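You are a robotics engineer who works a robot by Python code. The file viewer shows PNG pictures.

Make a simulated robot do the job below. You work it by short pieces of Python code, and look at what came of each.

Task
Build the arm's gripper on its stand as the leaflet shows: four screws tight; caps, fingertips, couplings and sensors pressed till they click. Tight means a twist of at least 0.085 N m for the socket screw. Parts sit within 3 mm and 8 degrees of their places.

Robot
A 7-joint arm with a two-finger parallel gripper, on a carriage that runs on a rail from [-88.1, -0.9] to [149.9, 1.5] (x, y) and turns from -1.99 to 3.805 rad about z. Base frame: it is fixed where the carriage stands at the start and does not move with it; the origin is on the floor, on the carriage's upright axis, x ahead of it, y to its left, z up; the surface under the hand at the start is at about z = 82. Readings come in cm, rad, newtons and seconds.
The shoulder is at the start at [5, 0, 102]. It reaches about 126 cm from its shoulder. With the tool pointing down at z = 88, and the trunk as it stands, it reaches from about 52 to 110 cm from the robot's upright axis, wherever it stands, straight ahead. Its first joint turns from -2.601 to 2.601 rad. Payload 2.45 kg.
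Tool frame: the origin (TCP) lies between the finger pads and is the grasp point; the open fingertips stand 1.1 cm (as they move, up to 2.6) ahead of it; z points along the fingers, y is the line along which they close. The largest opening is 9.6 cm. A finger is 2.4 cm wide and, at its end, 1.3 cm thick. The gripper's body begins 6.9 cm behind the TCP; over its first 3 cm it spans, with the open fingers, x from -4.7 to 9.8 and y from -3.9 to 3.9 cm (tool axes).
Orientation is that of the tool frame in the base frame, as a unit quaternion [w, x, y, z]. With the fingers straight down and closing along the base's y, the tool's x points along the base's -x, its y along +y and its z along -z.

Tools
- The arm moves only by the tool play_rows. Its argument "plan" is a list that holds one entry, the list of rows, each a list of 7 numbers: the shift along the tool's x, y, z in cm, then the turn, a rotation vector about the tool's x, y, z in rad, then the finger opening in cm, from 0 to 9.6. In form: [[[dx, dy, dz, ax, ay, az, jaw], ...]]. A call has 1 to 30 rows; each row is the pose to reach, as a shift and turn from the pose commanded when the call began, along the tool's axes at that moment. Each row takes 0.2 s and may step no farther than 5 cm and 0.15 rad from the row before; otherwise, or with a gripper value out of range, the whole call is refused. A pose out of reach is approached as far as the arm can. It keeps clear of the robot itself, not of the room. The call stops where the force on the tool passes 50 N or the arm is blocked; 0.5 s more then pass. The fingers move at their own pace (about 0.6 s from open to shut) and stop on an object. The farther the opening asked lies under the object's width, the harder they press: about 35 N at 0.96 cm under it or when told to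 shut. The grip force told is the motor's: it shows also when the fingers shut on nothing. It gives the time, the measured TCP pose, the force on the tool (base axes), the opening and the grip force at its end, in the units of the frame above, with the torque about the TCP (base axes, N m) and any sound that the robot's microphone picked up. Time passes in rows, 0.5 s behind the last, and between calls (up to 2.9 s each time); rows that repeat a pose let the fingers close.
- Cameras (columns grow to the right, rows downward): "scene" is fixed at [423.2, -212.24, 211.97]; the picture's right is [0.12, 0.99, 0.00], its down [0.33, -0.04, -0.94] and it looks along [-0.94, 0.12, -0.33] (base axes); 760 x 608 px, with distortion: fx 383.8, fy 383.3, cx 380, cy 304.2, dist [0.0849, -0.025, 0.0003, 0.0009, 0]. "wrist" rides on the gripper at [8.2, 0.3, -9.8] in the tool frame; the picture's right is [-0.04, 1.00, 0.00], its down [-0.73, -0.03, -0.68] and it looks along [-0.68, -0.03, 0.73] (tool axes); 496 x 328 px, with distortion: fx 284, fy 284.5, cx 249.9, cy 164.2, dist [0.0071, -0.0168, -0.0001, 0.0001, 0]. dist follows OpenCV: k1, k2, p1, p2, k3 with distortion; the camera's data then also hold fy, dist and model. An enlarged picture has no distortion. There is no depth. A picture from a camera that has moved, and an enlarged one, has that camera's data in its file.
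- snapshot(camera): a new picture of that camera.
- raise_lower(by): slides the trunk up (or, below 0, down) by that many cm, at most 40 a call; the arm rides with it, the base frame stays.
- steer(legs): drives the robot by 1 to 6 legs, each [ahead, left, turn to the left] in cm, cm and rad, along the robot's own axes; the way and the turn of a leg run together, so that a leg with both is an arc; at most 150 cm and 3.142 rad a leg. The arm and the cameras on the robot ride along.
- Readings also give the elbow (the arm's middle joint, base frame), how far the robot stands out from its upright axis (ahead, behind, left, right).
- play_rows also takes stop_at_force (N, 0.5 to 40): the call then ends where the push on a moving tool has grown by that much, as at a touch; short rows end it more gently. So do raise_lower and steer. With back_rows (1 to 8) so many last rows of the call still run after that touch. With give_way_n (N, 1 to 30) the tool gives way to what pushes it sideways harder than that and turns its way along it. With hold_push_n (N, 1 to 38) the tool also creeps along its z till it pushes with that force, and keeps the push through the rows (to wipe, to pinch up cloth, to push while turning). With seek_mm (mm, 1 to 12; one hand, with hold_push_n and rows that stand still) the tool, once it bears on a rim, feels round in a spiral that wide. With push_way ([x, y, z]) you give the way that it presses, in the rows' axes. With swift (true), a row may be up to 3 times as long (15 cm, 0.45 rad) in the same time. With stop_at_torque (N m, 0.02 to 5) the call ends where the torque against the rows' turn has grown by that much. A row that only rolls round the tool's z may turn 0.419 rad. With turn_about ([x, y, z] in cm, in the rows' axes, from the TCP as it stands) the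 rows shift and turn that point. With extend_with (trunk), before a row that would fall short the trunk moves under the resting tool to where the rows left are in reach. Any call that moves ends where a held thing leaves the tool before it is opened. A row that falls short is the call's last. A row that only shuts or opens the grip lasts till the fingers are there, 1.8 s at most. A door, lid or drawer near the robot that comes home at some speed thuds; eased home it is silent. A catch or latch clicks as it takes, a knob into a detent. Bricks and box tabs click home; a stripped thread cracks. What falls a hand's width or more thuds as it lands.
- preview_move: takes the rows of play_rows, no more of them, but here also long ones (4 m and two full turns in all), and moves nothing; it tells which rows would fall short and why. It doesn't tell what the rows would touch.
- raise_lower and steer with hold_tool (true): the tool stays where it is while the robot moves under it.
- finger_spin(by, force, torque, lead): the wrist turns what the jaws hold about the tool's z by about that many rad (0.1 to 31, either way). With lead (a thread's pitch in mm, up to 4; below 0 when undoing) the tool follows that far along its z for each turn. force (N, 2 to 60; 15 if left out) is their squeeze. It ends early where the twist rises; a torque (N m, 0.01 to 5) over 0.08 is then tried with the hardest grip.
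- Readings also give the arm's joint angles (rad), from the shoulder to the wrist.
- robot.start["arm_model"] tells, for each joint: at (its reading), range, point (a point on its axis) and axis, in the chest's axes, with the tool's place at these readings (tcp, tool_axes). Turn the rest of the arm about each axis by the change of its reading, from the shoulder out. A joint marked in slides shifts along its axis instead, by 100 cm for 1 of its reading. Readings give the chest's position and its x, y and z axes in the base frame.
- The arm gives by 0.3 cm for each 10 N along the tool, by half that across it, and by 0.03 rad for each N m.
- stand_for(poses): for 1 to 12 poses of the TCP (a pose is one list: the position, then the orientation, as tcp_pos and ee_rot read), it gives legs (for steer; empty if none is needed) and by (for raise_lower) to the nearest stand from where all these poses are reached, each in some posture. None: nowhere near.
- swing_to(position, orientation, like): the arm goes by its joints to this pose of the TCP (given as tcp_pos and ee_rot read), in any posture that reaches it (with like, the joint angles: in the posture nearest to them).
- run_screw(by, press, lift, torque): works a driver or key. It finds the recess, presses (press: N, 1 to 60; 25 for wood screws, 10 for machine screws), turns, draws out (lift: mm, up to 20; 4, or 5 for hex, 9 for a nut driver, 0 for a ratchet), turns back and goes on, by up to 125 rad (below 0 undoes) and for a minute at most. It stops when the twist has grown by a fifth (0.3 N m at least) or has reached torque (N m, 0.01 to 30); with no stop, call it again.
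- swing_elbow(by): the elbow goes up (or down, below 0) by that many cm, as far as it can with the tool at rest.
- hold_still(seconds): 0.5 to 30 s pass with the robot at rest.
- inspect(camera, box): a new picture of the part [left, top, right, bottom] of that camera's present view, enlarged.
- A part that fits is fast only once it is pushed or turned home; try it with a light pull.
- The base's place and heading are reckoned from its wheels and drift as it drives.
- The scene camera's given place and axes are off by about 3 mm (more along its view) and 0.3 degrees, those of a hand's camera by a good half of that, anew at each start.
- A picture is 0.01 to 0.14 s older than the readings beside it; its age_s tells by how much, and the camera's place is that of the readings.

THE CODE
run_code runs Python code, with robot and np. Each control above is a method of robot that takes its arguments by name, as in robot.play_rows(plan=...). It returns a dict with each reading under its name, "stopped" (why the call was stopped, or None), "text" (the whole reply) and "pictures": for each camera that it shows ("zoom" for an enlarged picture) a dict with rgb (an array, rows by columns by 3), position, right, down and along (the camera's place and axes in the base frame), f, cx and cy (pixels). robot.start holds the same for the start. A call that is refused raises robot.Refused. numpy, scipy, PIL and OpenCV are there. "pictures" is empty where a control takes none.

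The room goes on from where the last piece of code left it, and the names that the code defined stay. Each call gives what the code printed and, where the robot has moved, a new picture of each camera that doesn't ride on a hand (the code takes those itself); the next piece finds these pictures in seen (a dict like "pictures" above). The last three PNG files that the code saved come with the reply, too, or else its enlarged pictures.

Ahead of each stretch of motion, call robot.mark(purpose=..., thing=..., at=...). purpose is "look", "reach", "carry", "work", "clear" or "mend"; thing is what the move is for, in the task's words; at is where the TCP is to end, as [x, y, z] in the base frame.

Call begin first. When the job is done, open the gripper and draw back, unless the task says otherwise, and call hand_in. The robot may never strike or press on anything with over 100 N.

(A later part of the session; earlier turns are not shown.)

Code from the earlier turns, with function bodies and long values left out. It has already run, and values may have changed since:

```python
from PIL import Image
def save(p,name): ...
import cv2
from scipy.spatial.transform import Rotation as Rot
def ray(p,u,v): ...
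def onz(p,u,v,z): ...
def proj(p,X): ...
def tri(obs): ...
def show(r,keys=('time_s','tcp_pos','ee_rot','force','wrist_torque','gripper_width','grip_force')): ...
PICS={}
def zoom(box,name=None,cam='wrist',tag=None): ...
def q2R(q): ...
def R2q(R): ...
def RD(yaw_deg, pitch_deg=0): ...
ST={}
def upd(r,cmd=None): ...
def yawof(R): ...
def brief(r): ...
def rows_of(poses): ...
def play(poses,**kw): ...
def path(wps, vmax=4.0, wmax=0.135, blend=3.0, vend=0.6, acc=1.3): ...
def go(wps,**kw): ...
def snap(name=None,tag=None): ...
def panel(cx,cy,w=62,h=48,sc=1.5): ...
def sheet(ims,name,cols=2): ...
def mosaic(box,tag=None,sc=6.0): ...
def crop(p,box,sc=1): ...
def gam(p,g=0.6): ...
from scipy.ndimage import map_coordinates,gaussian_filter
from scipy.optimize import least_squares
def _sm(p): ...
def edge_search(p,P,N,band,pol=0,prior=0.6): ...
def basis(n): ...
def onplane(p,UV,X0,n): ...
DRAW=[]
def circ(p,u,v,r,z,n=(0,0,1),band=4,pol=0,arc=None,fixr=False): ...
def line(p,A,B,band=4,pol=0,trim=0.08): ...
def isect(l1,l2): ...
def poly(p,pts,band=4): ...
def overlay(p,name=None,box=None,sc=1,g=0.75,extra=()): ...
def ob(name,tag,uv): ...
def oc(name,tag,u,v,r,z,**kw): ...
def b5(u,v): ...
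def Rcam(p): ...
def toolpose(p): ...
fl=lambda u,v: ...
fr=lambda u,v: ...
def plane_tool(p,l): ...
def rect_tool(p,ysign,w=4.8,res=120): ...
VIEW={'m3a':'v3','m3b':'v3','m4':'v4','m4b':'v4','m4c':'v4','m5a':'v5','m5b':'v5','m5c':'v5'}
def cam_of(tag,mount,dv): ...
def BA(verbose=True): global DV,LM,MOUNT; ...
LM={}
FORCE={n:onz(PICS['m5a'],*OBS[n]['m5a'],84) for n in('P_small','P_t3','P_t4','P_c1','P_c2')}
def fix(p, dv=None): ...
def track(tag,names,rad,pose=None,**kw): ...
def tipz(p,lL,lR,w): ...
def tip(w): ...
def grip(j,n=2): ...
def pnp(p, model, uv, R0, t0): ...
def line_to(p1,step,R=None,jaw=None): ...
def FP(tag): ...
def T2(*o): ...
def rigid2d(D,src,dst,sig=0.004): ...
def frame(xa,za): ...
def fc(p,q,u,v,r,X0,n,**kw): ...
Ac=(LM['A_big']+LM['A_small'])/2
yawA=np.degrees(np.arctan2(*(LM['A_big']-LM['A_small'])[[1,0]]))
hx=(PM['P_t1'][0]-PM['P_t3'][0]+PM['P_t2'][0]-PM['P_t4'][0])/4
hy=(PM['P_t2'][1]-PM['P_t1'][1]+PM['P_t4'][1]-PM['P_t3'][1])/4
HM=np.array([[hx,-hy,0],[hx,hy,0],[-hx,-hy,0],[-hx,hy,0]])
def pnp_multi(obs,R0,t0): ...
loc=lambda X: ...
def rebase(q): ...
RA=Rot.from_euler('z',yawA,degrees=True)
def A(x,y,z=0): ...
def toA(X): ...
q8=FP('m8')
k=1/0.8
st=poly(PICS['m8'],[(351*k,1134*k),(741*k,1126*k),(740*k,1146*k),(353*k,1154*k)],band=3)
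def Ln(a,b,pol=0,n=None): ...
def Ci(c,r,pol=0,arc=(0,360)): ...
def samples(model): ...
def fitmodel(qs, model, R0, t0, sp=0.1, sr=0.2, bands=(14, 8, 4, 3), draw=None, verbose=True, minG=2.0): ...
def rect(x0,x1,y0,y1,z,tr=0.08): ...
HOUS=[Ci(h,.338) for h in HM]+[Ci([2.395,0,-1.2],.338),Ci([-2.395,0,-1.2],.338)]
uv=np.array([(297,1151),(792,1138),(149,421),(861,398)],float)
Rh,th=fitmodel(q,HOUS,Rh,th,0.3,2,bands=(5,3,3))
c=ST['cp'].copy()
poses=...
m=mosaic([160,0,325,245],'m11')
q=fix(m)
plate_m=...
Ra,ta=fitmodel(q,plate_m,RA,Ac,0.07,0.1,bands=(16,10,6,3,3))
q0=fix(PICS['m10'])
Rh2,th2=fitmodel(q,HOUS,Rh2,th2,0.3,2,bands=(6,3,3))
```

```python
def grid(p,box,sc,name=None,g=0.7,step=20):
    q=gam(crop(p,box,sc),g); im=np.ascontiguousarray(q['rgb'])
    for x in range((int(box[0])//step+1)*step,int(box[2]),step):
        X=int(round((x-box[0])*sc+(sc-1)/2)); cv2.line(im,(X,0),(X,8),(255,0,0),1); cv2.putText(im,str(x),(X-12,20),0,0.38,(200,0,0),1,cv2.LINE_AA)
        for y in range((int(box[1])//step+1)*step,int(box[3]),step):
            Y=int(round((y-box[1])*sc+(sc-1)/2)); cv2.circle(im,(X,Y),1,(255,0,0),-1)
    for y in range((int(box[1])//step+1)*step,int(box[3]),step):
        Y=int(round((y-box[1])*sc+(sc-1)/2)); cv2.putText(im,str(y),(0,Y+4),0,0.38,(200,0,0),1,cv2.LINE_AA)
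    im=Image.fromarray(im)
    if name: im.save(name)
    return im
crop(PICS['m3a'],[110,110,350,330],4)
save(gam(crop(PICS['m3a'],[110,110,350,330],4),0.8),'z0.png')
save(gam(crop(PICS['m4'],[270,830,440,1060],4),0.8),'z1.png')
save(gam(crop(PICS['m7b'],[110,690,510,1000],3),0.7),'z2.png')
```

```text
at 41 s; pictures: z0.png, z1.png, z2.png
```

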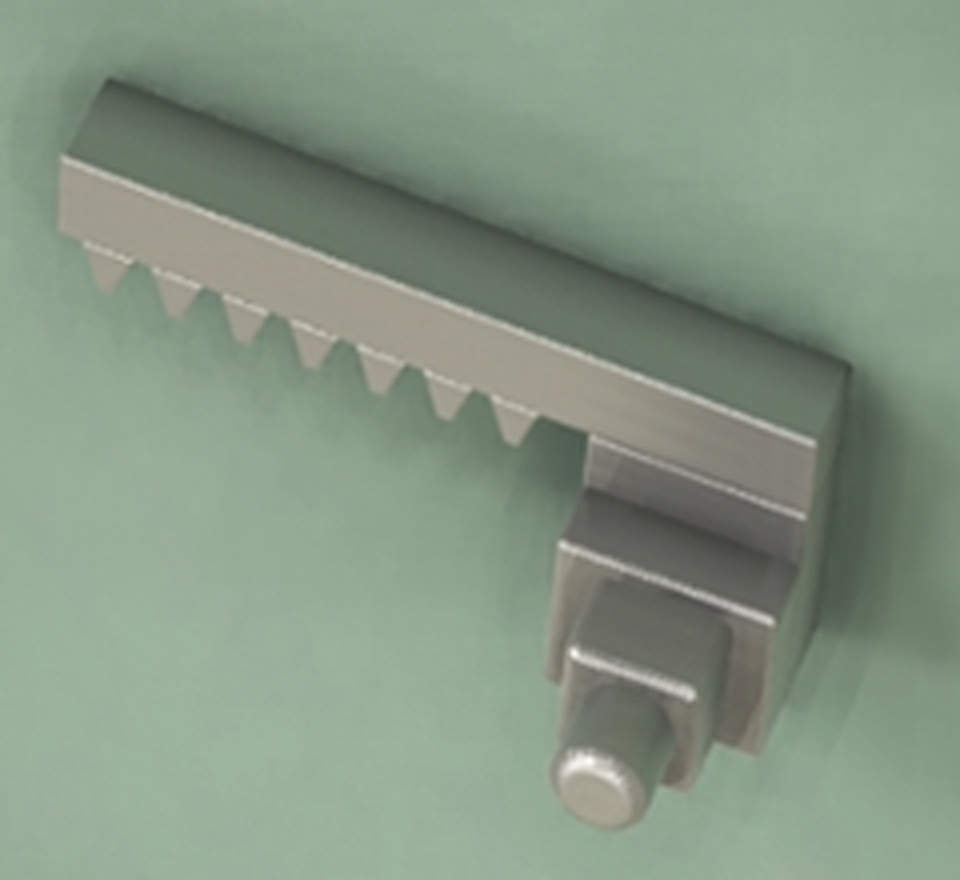

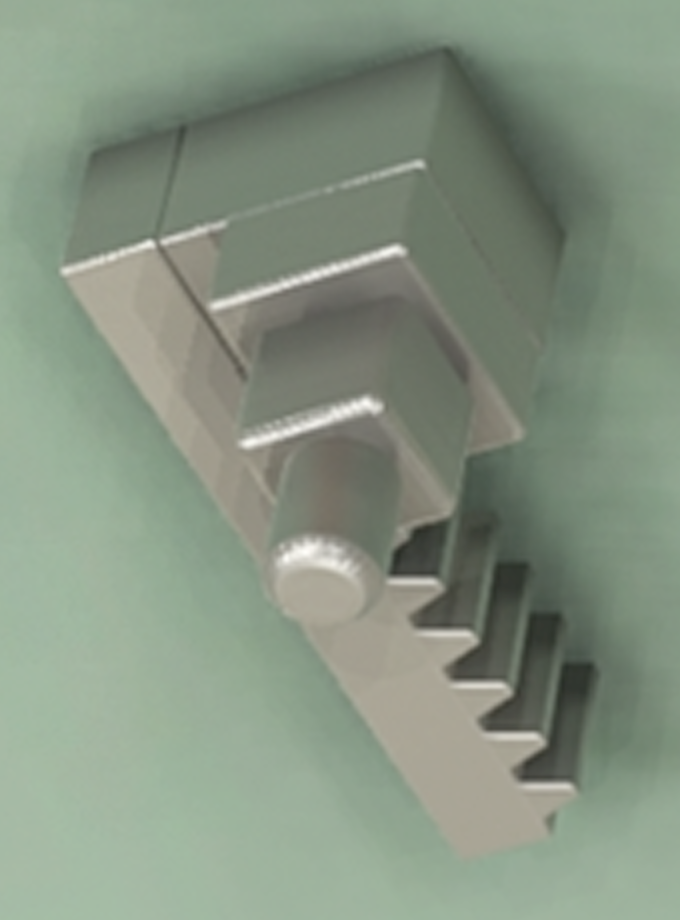

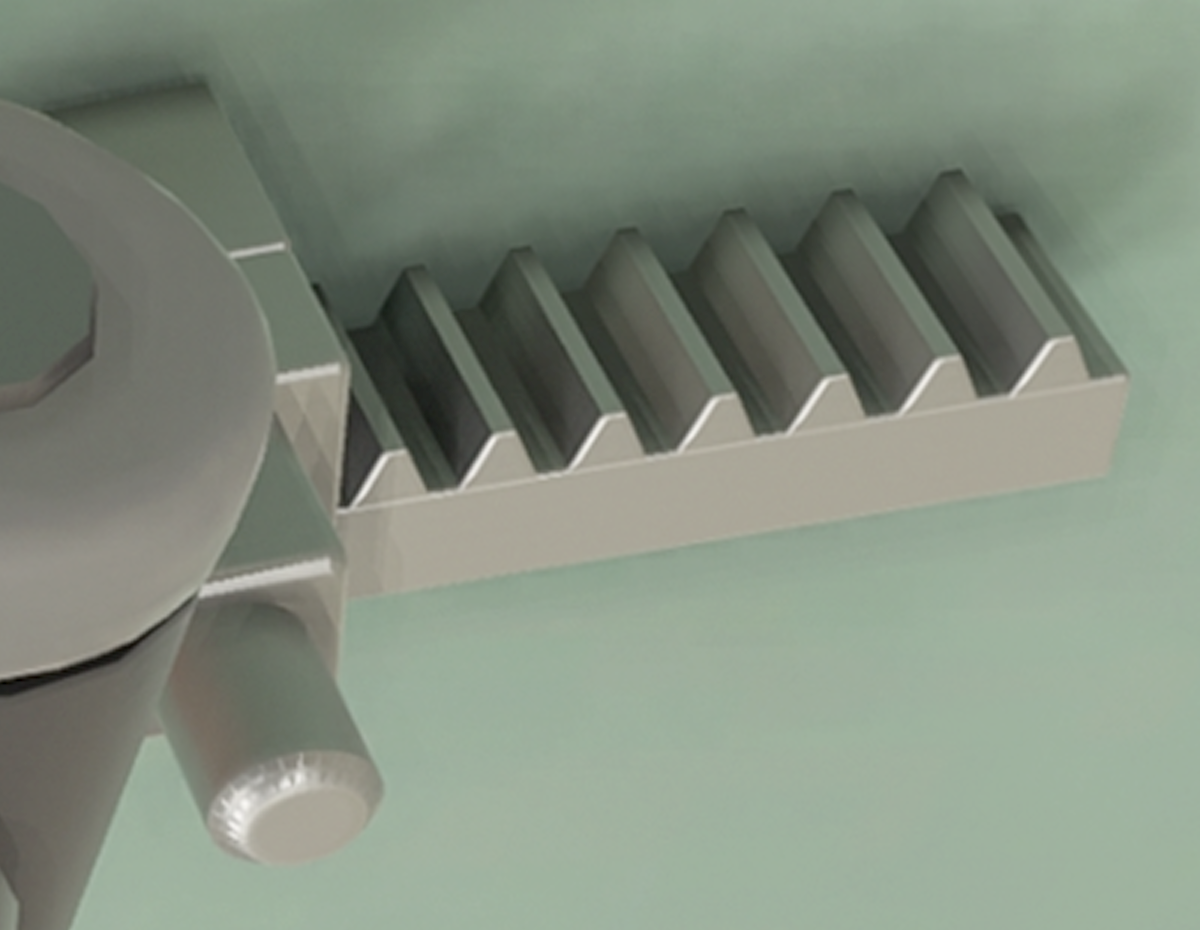

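```python
def unc(o,sc): return lambda u,v:(o[0]+(u+.5)/sc-.5,o[1]+(v+.5)/sc-.5)
PN=['L','bx','yb','yr','yt','by','h1','h2','s','h3','h4','t0','pit','zt']
P0=dict(L=4.5,bx=.75,yb=1.7,yr=1.1,yt=.75,by=.6,h1=1.1,h2=1.8,s=.45,h3=2.7,h4=3.6,t0=1.3,pit=.471,zt=82.05)
D3=[('-L,yb,h1',63,155),('bx,yb,h1',816,443),('-L,yb,0',109,78),('bx,yb,0',853,367),('-L,yr,h1',58,230),('bx,yr,h1',806,517),('-bx,yr,h1',589,434),('-bx,by,h2',560,544),('bx,by,h2',775,622),('bx,-by,h2',758,757),('-s,s,h3',571,651),('s,s,h3',696,695),('s,-s,h3',686,793),('0,0,h4',597,797)]+[(f'-t0-{i}*pit,yt,h1',u,v) for i,(u,v) in enumerate([(514,445),(447,420),(379,395),(311,369),(244,344),(176,319),(107,293)])]
D4=[('bx,yb,h1',63,271),('bx,yb,0',93,152),('bx,yr,h1',157,243),('bx,-by,h1',423,162),('bx,-by,0',447,46),('bx,by,h2',211,305),('bx,-by,h2',403,248),('-bx,-by,h2',526,435),('s,s,h3',240,443),('s,-s,h3',378,400),('0,0,h4',318,594),('-L,yb,h1',465,859),('-L,yr,h1',554,833)]+[(f'-t0-{i+2}*pit,yt,h1',u,v) for i,(u,v) in enumerate([(443,586),(478,639),(512,691),(546,742),(577,792)])]
D7=[(f'-t0-{i}*pit,yt,h1',u,v) for i,(u,v) in enumerate([(396,451),(503,432),(614,413),(725,394),(835,375),(948,356),(1063,337)])]+[(f'-t0-{i+1}*pit,yt,0',u,v) for i,(u,v) in enumerate([(414,265),(520,247),(626,229),(735,209),(843,190),(951,170)])]+[('-L,yr,h1',1127,376),('-L,yb,h1',1109,474),('-bx,-by,h1',287,244),('-bx,-by,h2',342,365),('-bx,-by,0',207,82),('-s,-s,h3',333,562),('0,0,h4',307,825)]
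SETS=[(FP('m3a'),unc((110,110),4),D3,1),(FP('m4'),unc((270,830),4),D4,0),(FP('m7b'),unc((110,690),3),D7,2)]
def f(x):
    P=dict(zip(PN,x)); res=[]; po=x[len(PN):].reshape(3,3)
    for q,un,D,k in SETS:
        X=np.array([eval(e,{},P) for e,u,v in D],float); X=Rot.from_euler('z',po[k,2]).apply(X)+[po[k,0],po[k,1],P['zt']]
        res.append((proj(q,X)-np.array([un(u,v) for e,u,v in D])).ravel())
    res.append((po[0]-po[2])/[.08,.08,.004]); res.append([(P['zt']-82.03)/0.05])
    return np.concatenate(res)
s=least_squares(f,np.r_[[P0[k] for k in PN],95,80.5,-1.6,113,91,3.5,95,80.5,-1.6],loss='soft_l1')
RK=dict(zip(PN,s.x)); print({k:round(float(v),3) for k,v in RK.items()}); po=s.x[len(PN):].reshape(3,3); print(po[:,:2],np.degrees(po[:,2]),np.sqrt((s.fun**2).mean()))
# leaflet top view
src=np.array([(369,247),(811,229),(372,528),(813,510),(100,296),(103,502),(1081,257),(1081,463),(267,392),(915,365)],np.float32)
dst=np.array([(-hx,hy),(hx,hy),(-hx,-hy),(hx,-hy),(-7.985,1.697),(-7.985,-1.697),(7.985,1.697),(7.985,-1.697),(-5.291,0),(5.291,0)],np.float32)
Hh,_=cv2.findHomography(src,dst); tr=lambda P:cv2.perspectiveTransform(np.array([P],np.float32),Hh)[0]
print(tr(src)-dst); print('caps',tr([(437,385),(746,372)]),'tips',tr([(484,327),(558,325),(560,435),(486,437),(626,324),(697,322),(698,428),(627,432)]),'fingers',tr([(373,322),(543,313),(374,452),(810,304),(643,311),(810,433)]))
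```

```text
{'L': 4.462, 'bx': 0.782, 'yb': 1.739, 'yr': 1.108, 'yt': 0.772, 'by': 0.633, 'h1': 1.119, 'h2': 1.863, 's': 0.444, 'h3': 2.785, 'h4': 3.774, 't0': 1.323, 'pit': 0.468, 'zt': 81.886}
[[ 95.506  79.708]
 [112.423  91.146]
 [ 95.4    79.59 ]] [-77.155 152.227 -77.229] 0.6383204680754879
[[-0.004 -0.001]
 [ 0.004  0.003]
 [-0.007  0.007]
 [ 0.011  0.011]
 [ 0.001 -0.   ]
 [ 0.001 -0.012]
 [ 0.004 -0.008]
 [-0.003 -0.018]
 [ 0.005  0.002]
 [-0.012  0.017]]
caps [[-2.514  0.004]
 [ 2.524  0.014]] tips [[-1.739  0.931]
 [-0.533  0.915]
 [-0.516 -0.904]
 [-1.724 -0.888]
 [ 0.574  0.886]
 [ 1.731  0.872]
 [ 1.735 -0.88 ]
 [ 0.577 -0.899]] fingers [[-3.546  1.087]
 [-0.776  1.122]
 [-3.553 -1.062]
 [ 3.573  1.094]
 [ 0.853  1.089]
 [ 3.562 -1.038]]
at 41 s; pictures: none, as the robot has not moved
```

```python
def ortho(q,C,size,res=200,R=None):
    R=R or Rot.identity(); sx,sy=(size,size) if np.isscalar(size) else size
    xs=np.arange(-sx/2,sx/2,1/res); ys=np.arange(sy/2,-sy/2,-1/res); X,Y=np.meshgrid(xs,ys)
    P=R.apply(np.stack([X,Y,0*X],-1).reshape(-1,3))+C; uv=proj(q,P).astype(np.float32)
    return cv2.remap(q['rgb'],uv[:,0].reshape(X.shape),uv[:,1].reshape(X.shape),cv2.INTER_CUBIC)
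def ortho_img(q,C,size,res=200,R=None,g=0.7,step=0.5):
    im=(255*(ortho(q,C,size,res,R)/255.)**g).astype('uint8'); h,w=im.shape[:2]; sx,sy=(size,size) if np.isscalar(size) else size
    for x in np.arange(-20,20,step):
        for y in np.arange(-20,20,step):
            u,v=int(round((x+sx/2)*res)),int(round((sy/2-y)*res))
            if 0<=u<w and 0<=v<h: cv2.circle(im,(u,v),3 if x==0 and y==0 else 1,(255,0,0) if (x%1==0 and y%1==0) else (0,0,255),-1)
    return Image.fromarray(im)
def gear_phase(q,C,r0=0.8,r1=1.0,arc=None):
    th=np.radians(np.arange(0,360,1.)); rs=np.linspace(r0,r1,6); S=0
    for r in rs:
        uv=proj(q,C+r*np.stack([np.cos(th),np.sin(th),0*th],1)); S=S+map_coordinates(q['rgb'][...,0].astype(float)-0.7*q['rgb'][...,2],[uv[:,1],uv[:,0]],order=1)
    w=np.ones_like(th) if arc is None else (((np.degrees(th)-arc[0])%360)<arc[1]-arc[0])*1.
    return np.degrees(np.angle((w*(S-np.average(S,weights=w))*np.exp(12j*th)).sum()))/12
print(LM['gear'])
for t in('m3b','m4'): print(gear_phase(FP(t),LM['gear']),gear_phase(FP(t),LM['gear'],arc=(30,150)))
sheet([ortho_img(FP(t),LM['gear'],3) for t in('m3b','m4')],'z0.png')
```

```text
[75.089 89.604 82.957]
5.94679849341837 6.137041194928056
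5.963585273344859 5.881230681993544
at 41 s; pictures: z0.png
```

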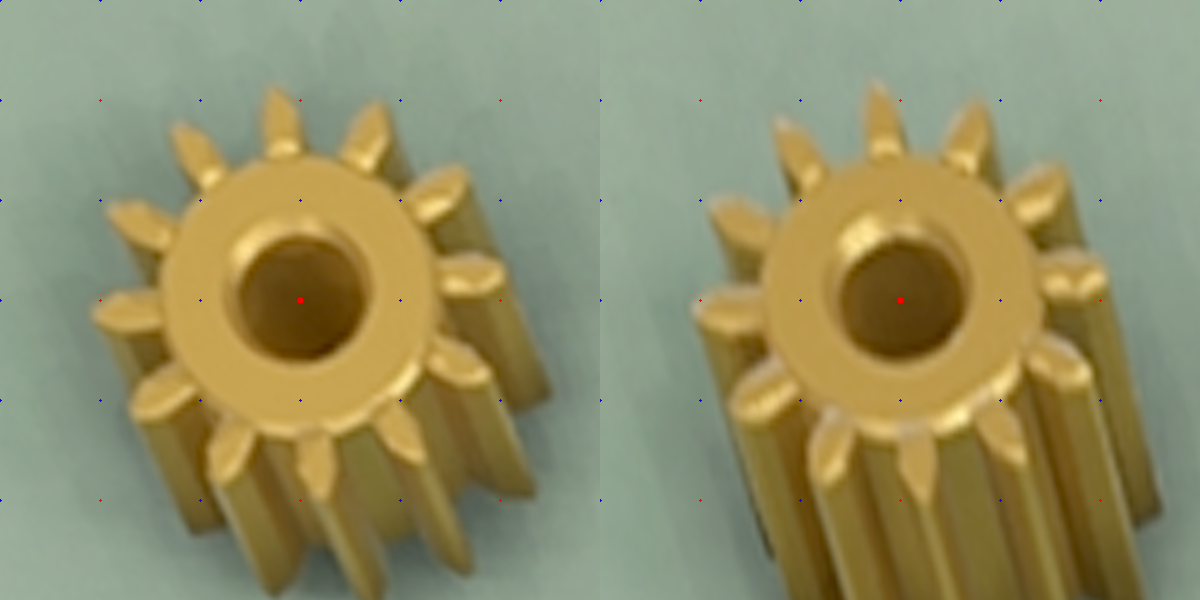

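```python
HOFF=np.array([-0.024,0.034,0])
robot.mark(purpose='clear',thing='the housing',at=[87.6,69.8,94])
p0=ST['cp'].copy(); grip(7.0,1)
G=np.array([75.09,89.62,84.95])
robot.mark(purpose='reach',thing='the pinion',at=list(G))
go([(p0+[0,0,5.5],RD(yawA),7.0),(G+[0,0,6],RD(96),3.6),(G,RD(96),3.6)])
p=snap('w0.png'); q=fix(p); print(q['tp'],np.degrees((q['tR']*RD(96).inv()).as_rotvec()))
m=mosaic([210,90,290,145],'m12'); VIEW['m12']='v12'; ortho_img(fix(m),[75.09,89.62,83.0],3).save('z0.png')
```

```text
t=42.1 p=[87.49, 70.12, 89.53] yaw=0.57 z=(0.002,-0.004) F=[0.4, 0.6, 0.2] T=[-0.01, 0.03, -0.01] w=6.94 g=0.0 q=[-1.089, 1.531, 0.117, 0.093, 0.0, -1.534, 1.574] stopped=None
   >> mean force: [-0.2, -0.06, 0.89] | joints allow a turn about the tool's z of: [1.396, -4.538]
t=46.3 p=[75.06, 89.66, 85.0] yaw=96.16 z=(0.000,-0.000) F=[0.9, 0.0, 1.2] T=[0.04, 0.0, 0.02] w=3.6 g=0.0 q=[-1.229, 1.489, 0.22, 0.199, 0.0, -1.491, 0.044] stopped=None
   >> joints allow a turn about the tool's z of: [2.967, -2.967]
[75.12  89.734 84.983] [-0.119 -0.025  0.252]
at 46 s; pictures: scene, w0.png, z0.png
```

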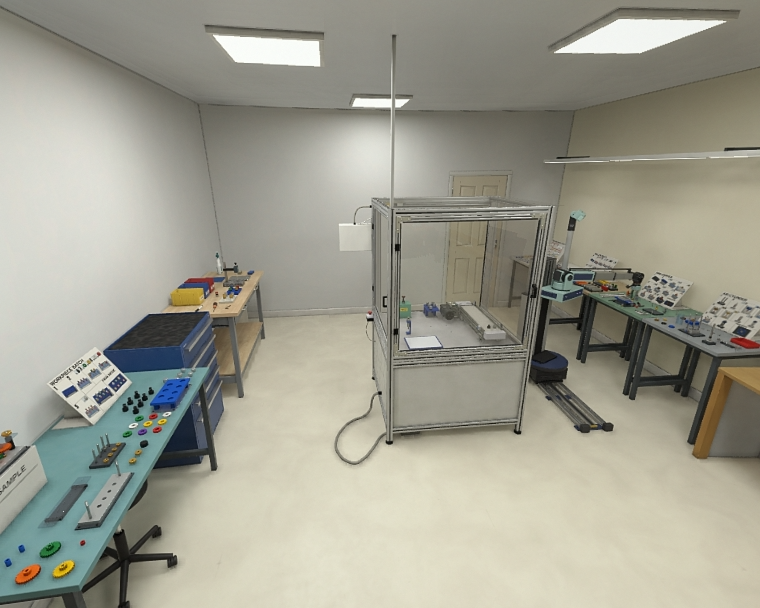

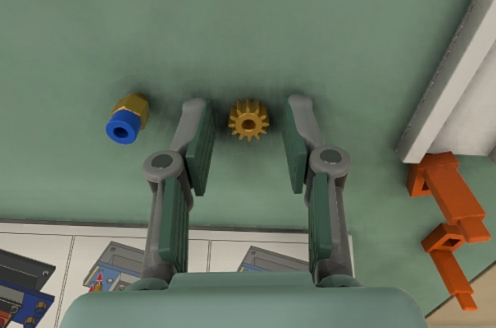

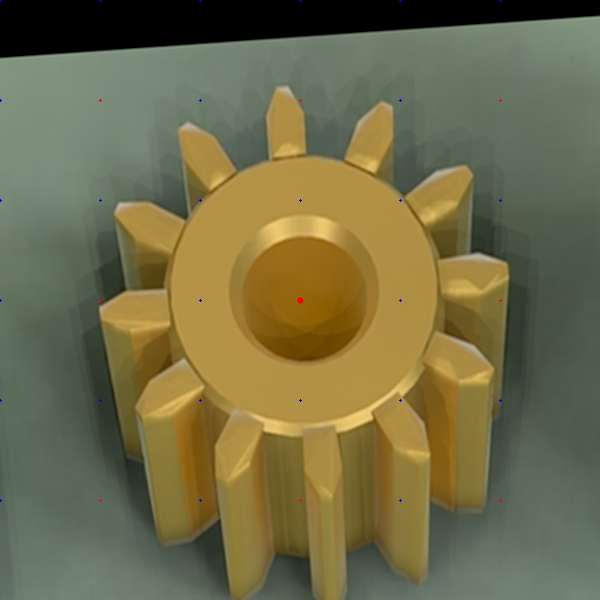

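```python
mosaic([400,145,496,320],'m12b'); VIEW['m12b']='v12'; mosaic([95,85,165,150],'m12c'); VIEW['m12c']='v12'
r=grip(1.5,1)
robot.mark(purpose='carry',thing='the pinion onto its axle',at=[87.6,69.8,90.6])
AX=A(*HOFF[:2],2.0)
go([(G+[0,0,9.0],RD(96),1.5),([86.2,72,94],RD(90+yawA),1.5),(AX+[0,-0.05,3.7],RD(90+yawA),1.5)])
p=snap('w0.png'); q=fix(p); print(q['tp'],np.degrees((q['tR']*RD(90+yawA).inv()).as_rotvec()))
m=mosaic([125,75,375,205],'m13'); VIEW['m13']='v13'; save(m,'z0.png')
```

```text
t=47.1 p=[75.07, 89.67, 85.0] yaw=96.16 z=(0.000,-0.000) F=[-0.3, -0.2, 0.5] T=[0.02, -0.01, 0.01] w=2.07 g=16.9 q=[-1.229, 1.489, 0.22, 0.199, 0.0, -1.491, 0.044] stopped=None
   >> mean force: [0.19, -0.11, 0.2] | joints allow a turn about the tool's z of: [2.967, -2.967]
t=50.1 p=[87.52, 69.92, 92.54] yaw=90.81 z=(0.001,-0.001) F=[0.9, 0.1, 0.1] T=[-0.02, 0.0, -0.02] w=2.07 g=17.3 q=[-1.089, 1.576, 0.113, 0.093, 0.0, -1.576, 0.0] stopped=None
   >> joints allow a turn about the tool's z of: [2.967, -2.967]
[87.518 69.79  92.539] [-0.082 -0.09   0.39 ]
at 50 s; pictures: scene, w0.png, z0.png
```

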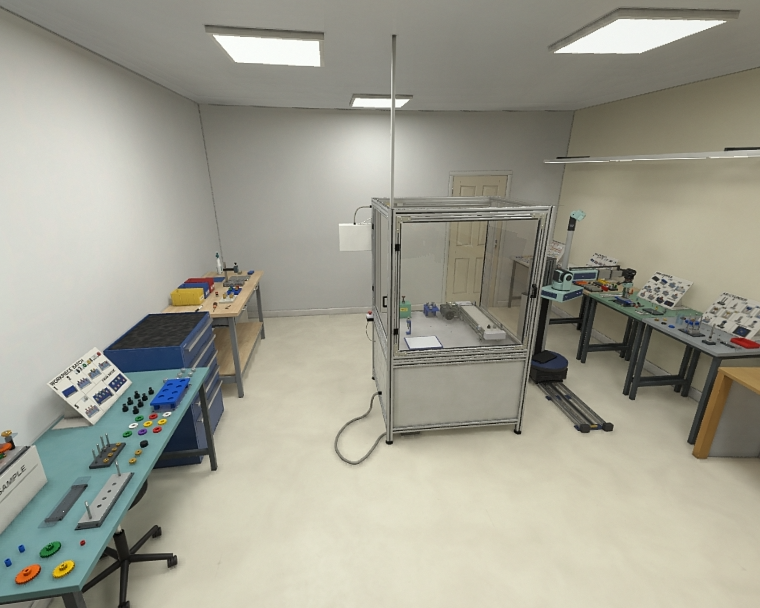

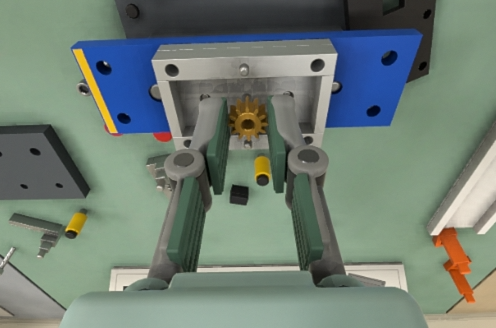

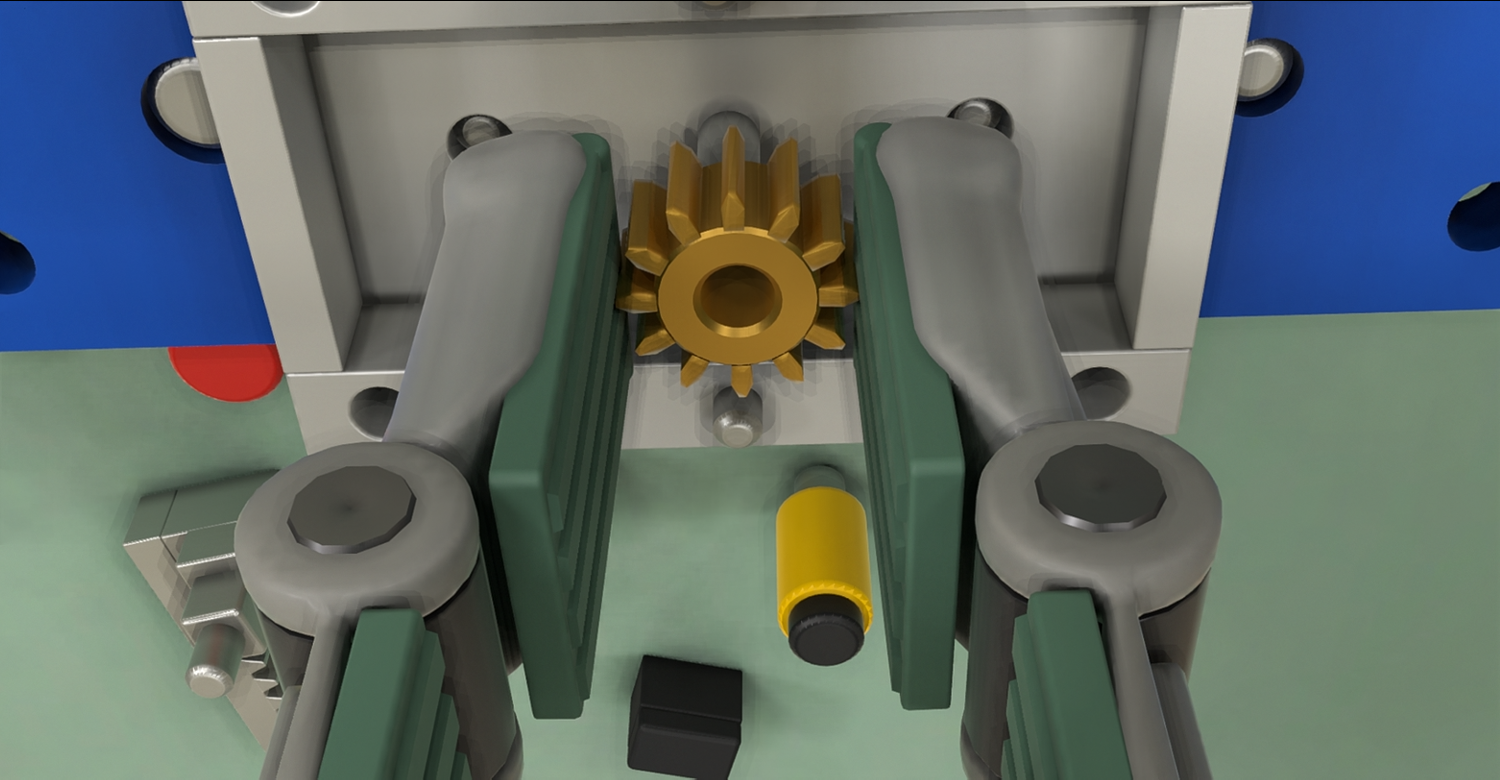

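```python
mb=mosaic([65,25,425,135],'m13b'); VIEW['m13b']='v13'; DRAW.clear()
qb=fix(mb)
PLATE=[Ci([x,y,0],.424) for x in(-7.985,7.985) for y in(-1.697,1.697)]+[Ln([8.83,-2.7,0],[8.83,2.7,0]),Ln([9.333,-2.7,0],[9.333,2.7,0]),Ln([5.5,2.893,0],[9.2,2.893,0]),Ln([-5.5,2.893,0],[-9.2,2.893,0])]
Ra,ta=fitmodel(qb,PLATE,RA,Ac,0.07,0.1,bands=(20,10,6,3,3))
Rh,th=fitmodel(qb,[Ci(HM[0],.338),Ci(HM[2],.338),Ln([4.46,-2.7,0],[4.46,2.0,0]),Ln([-4.46,-2.7,0],[-4.46,2.0,0]),Ln([-3.8,-1.78,0],[3.8,-1.78,0])],Ra,ta+Ra.apply(HOFF+[0,0,2]),[0.05,0.05,0.01],[0.02,0.02,0.3],bands=(6,3,3))
print('housing in plate',Ra.inv().apply(th-ta),np.degrees((Ra.inv()*Rh).as_rotvec()))
for n,x in(('A_c1',(-7.985,-1.697)),('A_c2',(-7.985,1.697)),('A_s1',(7.985,-1.697)),('A_s2',(7.985,1.697))):
    c=circ(qb,*proj(qb,ta+Ra.apply([*x,0]))[0],.424,ta[2],band=3); ob(n,'m13b',c['uv']); FORCE.setdefault(n,A(*x))
q=fix(PICS['m13']); q12=fix(PICS['m12'])
c12=circ(q12,*proj(q12,[75.11,89.67,83])[0],.37,83.0,band=3); print(c12); 
cg=circ(q,738,299,c12['r'],q['tp'][2]-(q12['tp'][2]-83.0),band=3); print(cg)
print('gear in tool',q['tR'].inv().apply(cg['C']-q['tp']),q12['tR'].inv().apply(c12['C']-q12['tp']))
print('gear in housing',Rh.inv().apply(cg['C']-th),'phase',gear_phase(q,cg['C'],arc=(30,150))-np.degrees(Rh.as_rotvec()[2]))
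overlay(qb,'z0.png',sc=0.7);
```

```text
fit t [87.663 69.809 86.857] d [0.034 0.046 0.023] rot [ 0.029 -0.084  0.141] sd [0.005 0.003 0.004] [0.056 0.053 0.033] med 0.34 inl 0.84
fit t [87.62  69.805 88.877] d [-0.016 -0.037  0.02 ] rot [-0.002 -0.     0.178] sd [0.003 0.004 0.007] [0.02  0.02  0.048] med 1.14 inl 0.53
housing in plate [-0.04  -0.003  2.02 ] [-0.002  0.     0.178]
{'uv': array([230.909, 212.035]), 'r': np.float64(0.3740613063993009), 'C': array([75.108, 89.672, 83.   ]), 'res': 0.13657309239299475}
{'uv': array([737.178, 300.795]), 'r': np.float64(0.37481365511153697), 'C': array([87.534, 69.717, 90.556]), 'res': 0.11371402742850255}
gear in tool [ 0.07  -0.012  1.983] [0.056 0.019 1.983]
gear in housing [-0.084 -0.086  1.679] phase 0.0005349638689193803
at 50 s; pictures: z0.png
```

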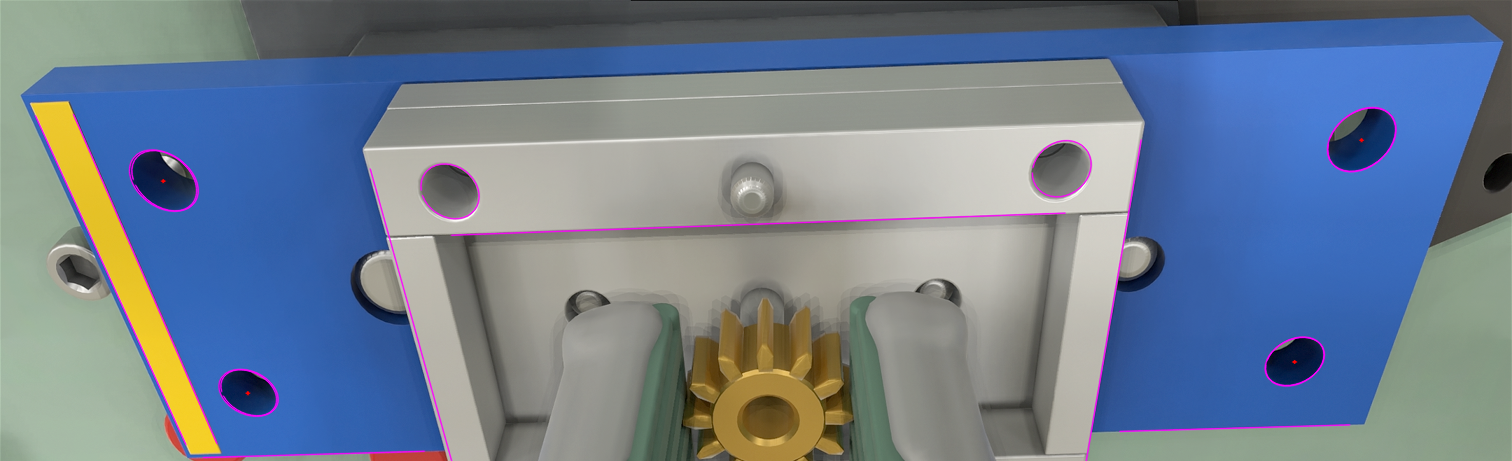

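```python
def descend(dxy,depth,step=0.2,fine=0.1,finez=0.3,nxy=2,R1=None,**kw):
    c=ST['cp'].copy(); R0=ST['cR']; v=np.zeros(3) if R1 is None else (R1*R0.inv()).as_rotvec()
    zs=list(np.arange(step,depth-finez+1e-6,step)); z0=zs[-1] if zs else 0; nf=max(1,int(round((depth-z0)/fine))); zs+=list(np.linspace(z0,depth,nf+1)[1:])
    poses=[(c+[dxy[0]*min(1,(k+1)/nxy),dxy[1]*min(1,(k+1)/nxy),-z],Rot.from_rotvec(v*min(1,(k+1)/nxy))*R0,ST['jaw']) for k,z in enumerate(zs)]
    return play(poses,**kw)
r=descend([0.084,0.08],2.05,stop_at_force=5)
m=mosaic([140,50,360,200],'m14'); VIEW['m14']='v14'; save(m,'z0.png')
```

```text
t=52.0 p=[87.63, 69.96, 91.84] yaw=90.81 z=(0.001,-0.001) F=[0.0, -0.7, -0.9] T=[-0.03, 0.01, -0.04] w=2.07 g=17.8 q=[-1.087, 1.564, 0.113, 0.094, 0.0, -1.566, -0.002] stopped=stopped in row 7: the force on the tool changed by as much as was asked; the commanded pose now lies on the row's line, as far along as the tool got
   >> joints allow a turn about the tool's z of: [2.967, -2.967] | stopped in row 7: the force on the tool changed by as much as was asked; the commanded pose now lies on the row's line, as far along as the tool got
at 52 s; pictures: scene, z0.png
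```

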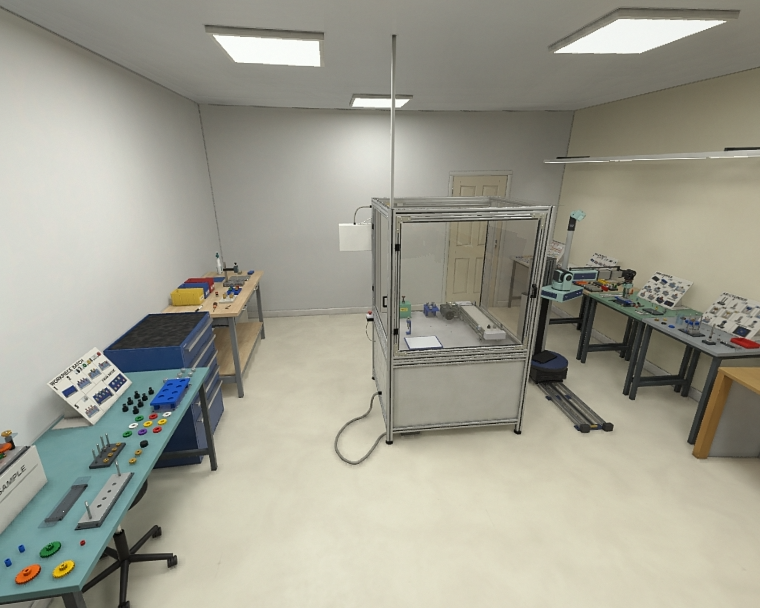

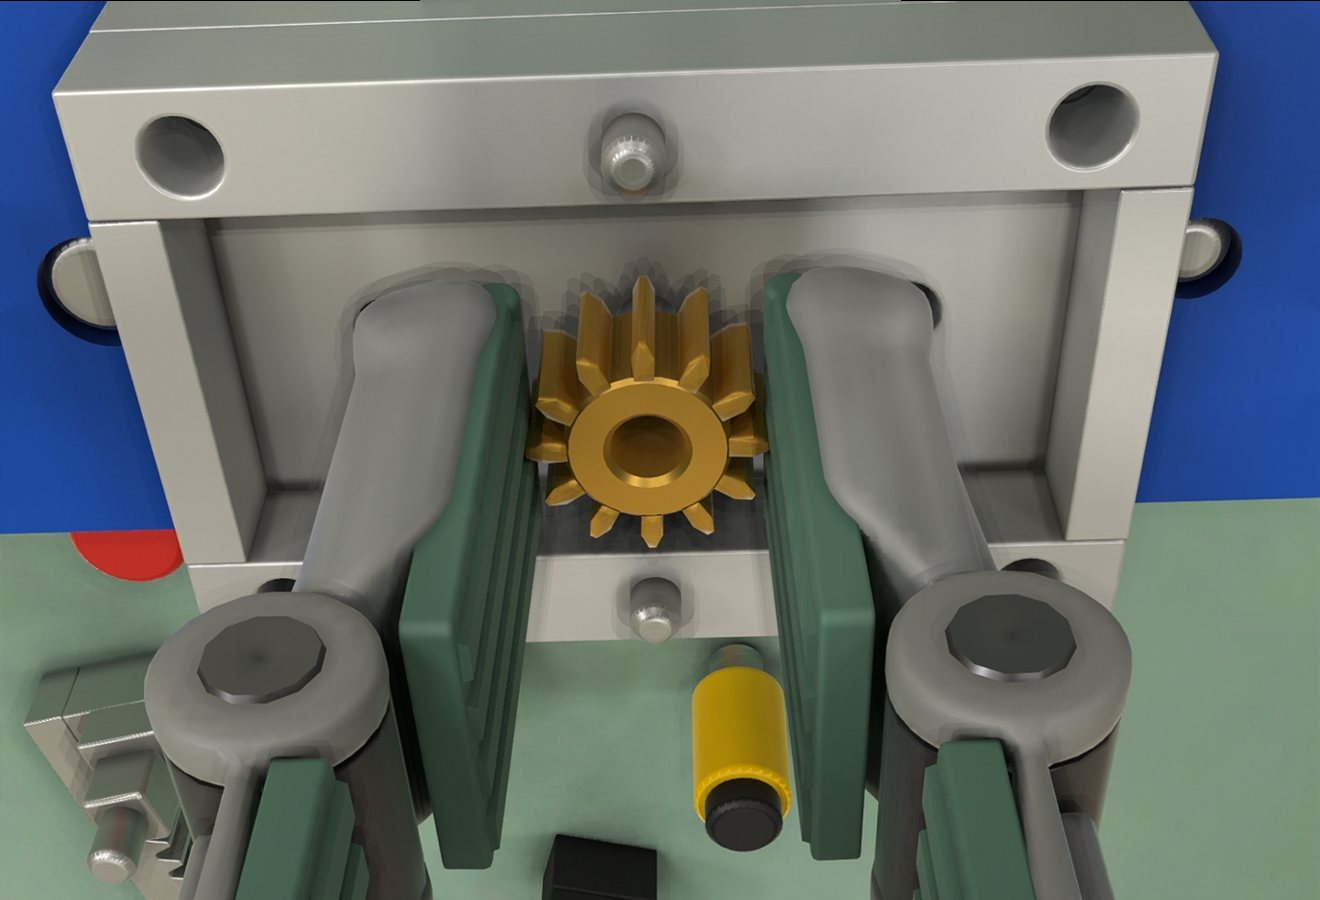

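```python
mb=mosaic([55,30,435,150],'m14b'); VIEW['m14b']='v14'; DRAW.clear(); qb=fix(mb); q=fix(PICS['m14'])
Ra,ta=fitmodel(qb,PLATE[:4],RA,Ac,0.07,0.1,bands=(20,10,6,3,3))
for (u,v) in[(180,156),(1092,125)]:
    c=circ(q,u,v,.338,ta[2]+2.0,band=4,pol=1); print('hole',Ra.inv().apply(c['C']-ta),c['r'],c['res'])
for (u,v),r,z in[((631,171),.11,2.5),((654,628),.11,2.5)]:
    print('pin',Ra.inv().apply(onz(q,u,v,ta[2]+z)-ta))
for a,b in[((230,218),(1080,192)),((540,556),(765,550)),((162,225),(247,555)),((1120,195),(1066,535)),((60,93),(1210,53)),((530,642),(775,636))]:
    l=line(q,a,b,band=3); print('edge',Ra.inv().apply(onplane(q,l,ta+[0,0,2],np.array([0,0,1.]))-ta).round(3).tolist())
cg=circ(q,647,450,.374,q['tp'][2]-1.983,band=3); print(cg,'gear',Ra.inv().apply(cg['C']-ta),q['tR'].inv().apply(cg['C']-q['tp']))
overlay(q,'z0.png');
```

```text
fit t [87.622 69.937 86.873] d [-0.006  0.173  0.039] rot [ 0.048 -0.041  0.12 ] sd [0.005 0.003 0.004] [0.069 0.064 0.036] med 0.19 inl 0.98
hole [ 3.556 -2.303  1.999] 0.3364466877264778 0.3143543224200802
hole [-3.615 -2.307  2.005] 0.33614035118243196 0.2014725029997201
pin [-0.019 -2.302  2.502]
pin [-0.022  2.33   2.498]
edge [[3.274, -1.776, 1.999], [-3.592, -1.794, 2.004]]
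edge [[1.047, 1.811, 1.998], [-1.094, 1.814, 1.999]]
edge [[3.872, -1.714, 1.999], [3.864, 1.72, 1.996]]
edge [[-3.923, -1.717, 2.004], [-3.931, 1.736, 2.001]]
edge [[4.368, -2.861, 1.999], [-4.431, -2.865, 2.006]]
edge [[1.237, 2.9, 1.997], [-1.201, 2.903, 1.998]]
{'uv': array([647.26 , 450.938]), 'r': np.float64(0.374642681179202), 'C': array([87.566, 69.927, 89.801]), 'res': 0.11174932013271457} gear [-0.055 -0.007  2.929] [ 0.068 -0.011  1.983]
at 52 s; pictures: z0.png
```

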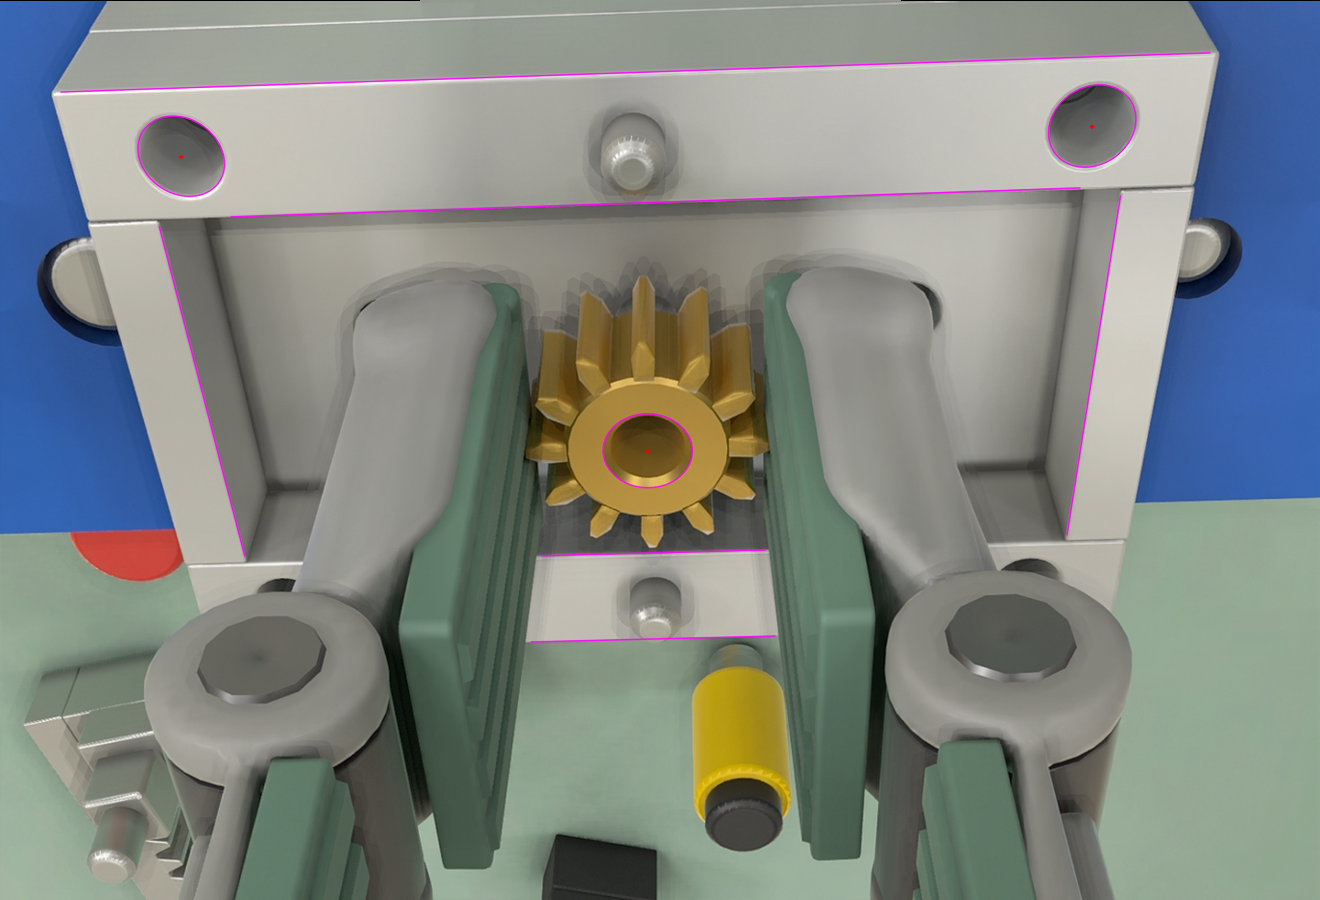

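```python
HOFF=np.array([-0.028,0.016,0])
robot.mark(purpose='work',thing='the pinion onto its axle',at=[87.6,69.8,90.6])
c=ST['cp']+[0.027,0.023,0]
r=play([(c,ST['cR'],1.5)]*3,hold_push_n=6,seek_mm=2)
m=mosaic([140,50,360,200],'m15'); VIEW['m15']='v15'; save(m,'z0.png')
```

```text
t=71.5 p=[87.93, 69.85, 90.69] yaw=90.89 z=(-0.007,-0.001) F=[-3.5, 0.7, 5.1] T=[0.0, 0.1, 0.0] w=2.07 g=17.5 q=[-1.084, 1.548, 0.112, 0.094, 0.005, -1.55, -0.009] stopped=None
   >> mean force: [0.69, -0.07, 5.06] | joints allow a turn about the tool's z of: [2.967, -2.967] | the tool went since the first touch: [0.19, -0.1, -0.13]
at 72 s; pictures: scene, z0.png
```

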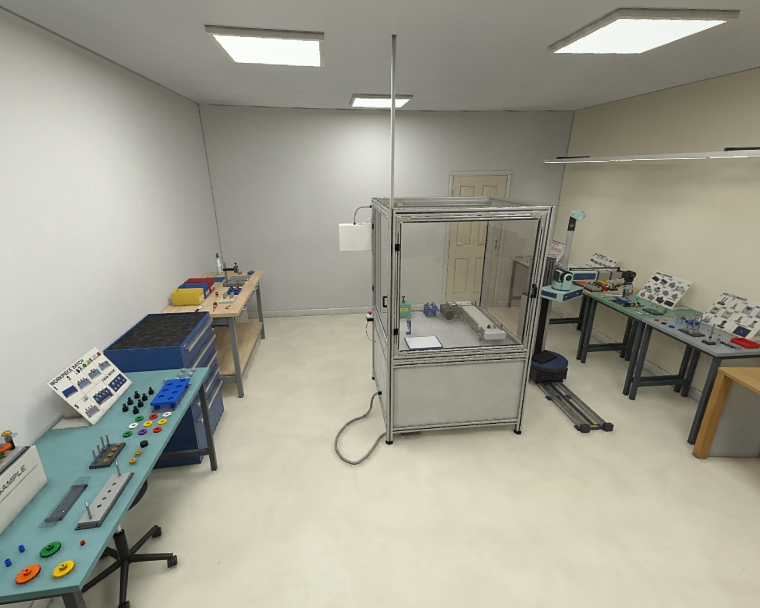

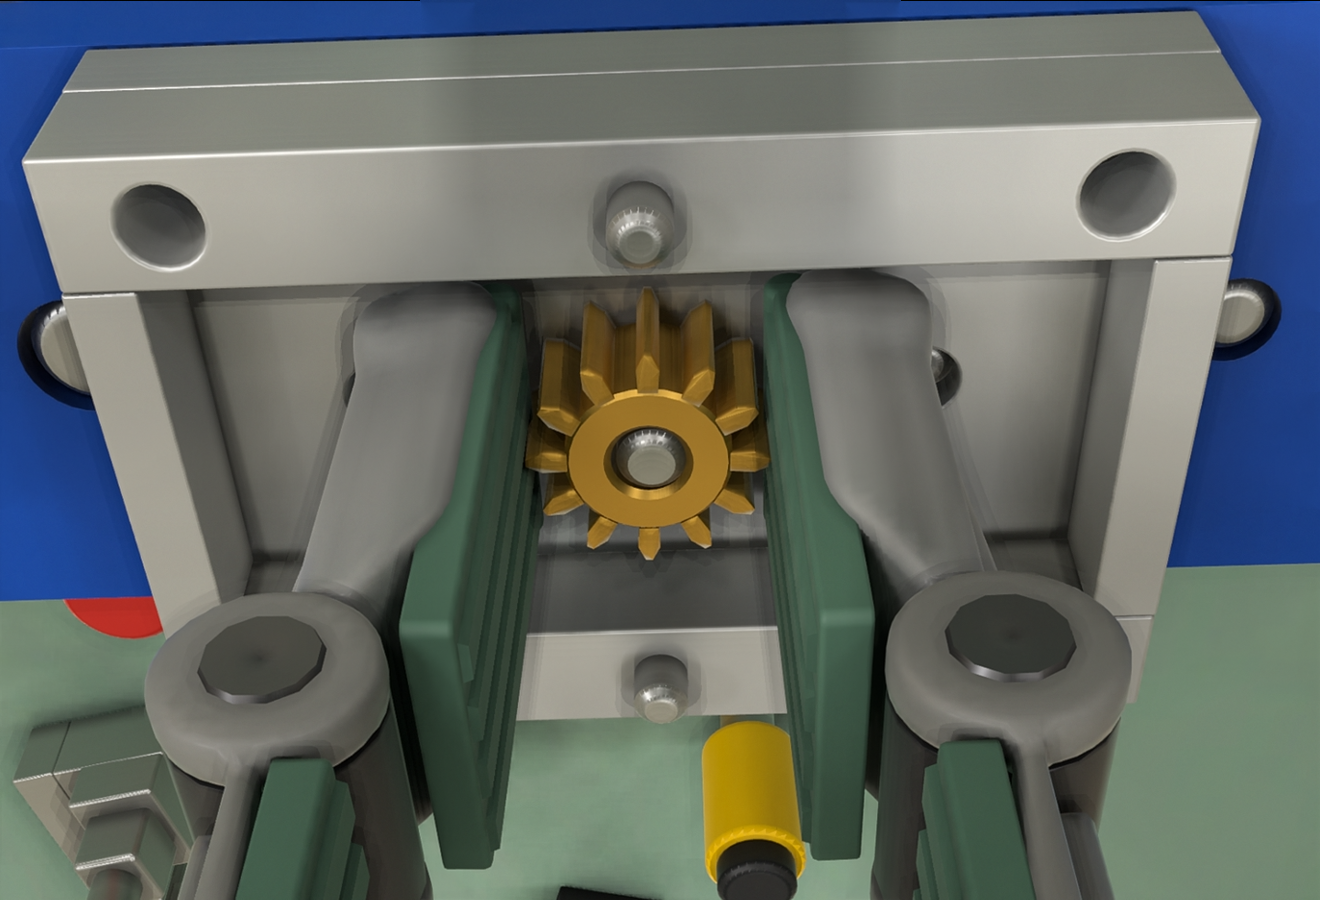

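```python
q=fix(PICS['m15']); rebase(q)
robot.mark(purpose='clear',thing='the pinion',at=[87.7,69.8,95])
p0=ST['cp'].copy(); grip(2.9,1)
m=mosaic([140,50,360,170],'m16'); VIEW['m16']='v16'; save(m,'z0.png')
K1=np.array([95.47,79.68,82.0]); K1y=-77.2
robot.mark(purpose='reach',thing='the first rack',at=list(K1+[0,0,4.6]))
go([(p0+[0,0,4.5],RD(90.4),2.9),(K1+[-1.5,-0.3,11.5],RD(K1y+90),2.4),(K1+[0,0,8.2],RD(K1y+90),2.4)])
snap('w0.png'); m=mosaic([205,45,375,150],'m17'); VIEW['m17']='v17'; save(m,'z1.png')
```

```text
t=72.7 p=[87.98, 69.85, 90.7] yaw=90.89 z=(-0.007,-0.001) F=[0.4, -0.1, -0.3] T=[0.03, 0.01, 0.01] w=2.89 g=0.1 q=[-1.084, 1.548, 0.112, 0.094, 0.005, -1.55, -0.009] stopped=None
   >> mean force: [-0.13, 0.18, 0.1] | joints allow a turn about the tool's z of: [2.967, -2.967]
t=76.4 p=[95.9, 79.57, 90.07] yaw=12.06 z=(0.010,-0.003) F=[-0.5, -0.6, -1.0] T=[-0.03, 0.02, -0.01] w=2.46 g=0.1 q=[-0.981, 1.543, 0.162, 0.145, -0.01, -1.545, 1.267] stopped=None
   >> joints allow a turn about the tool's z of: [1.745, -4.189]
at 76 s; pictures: scene, z0.png, w0.png, z1.png
```

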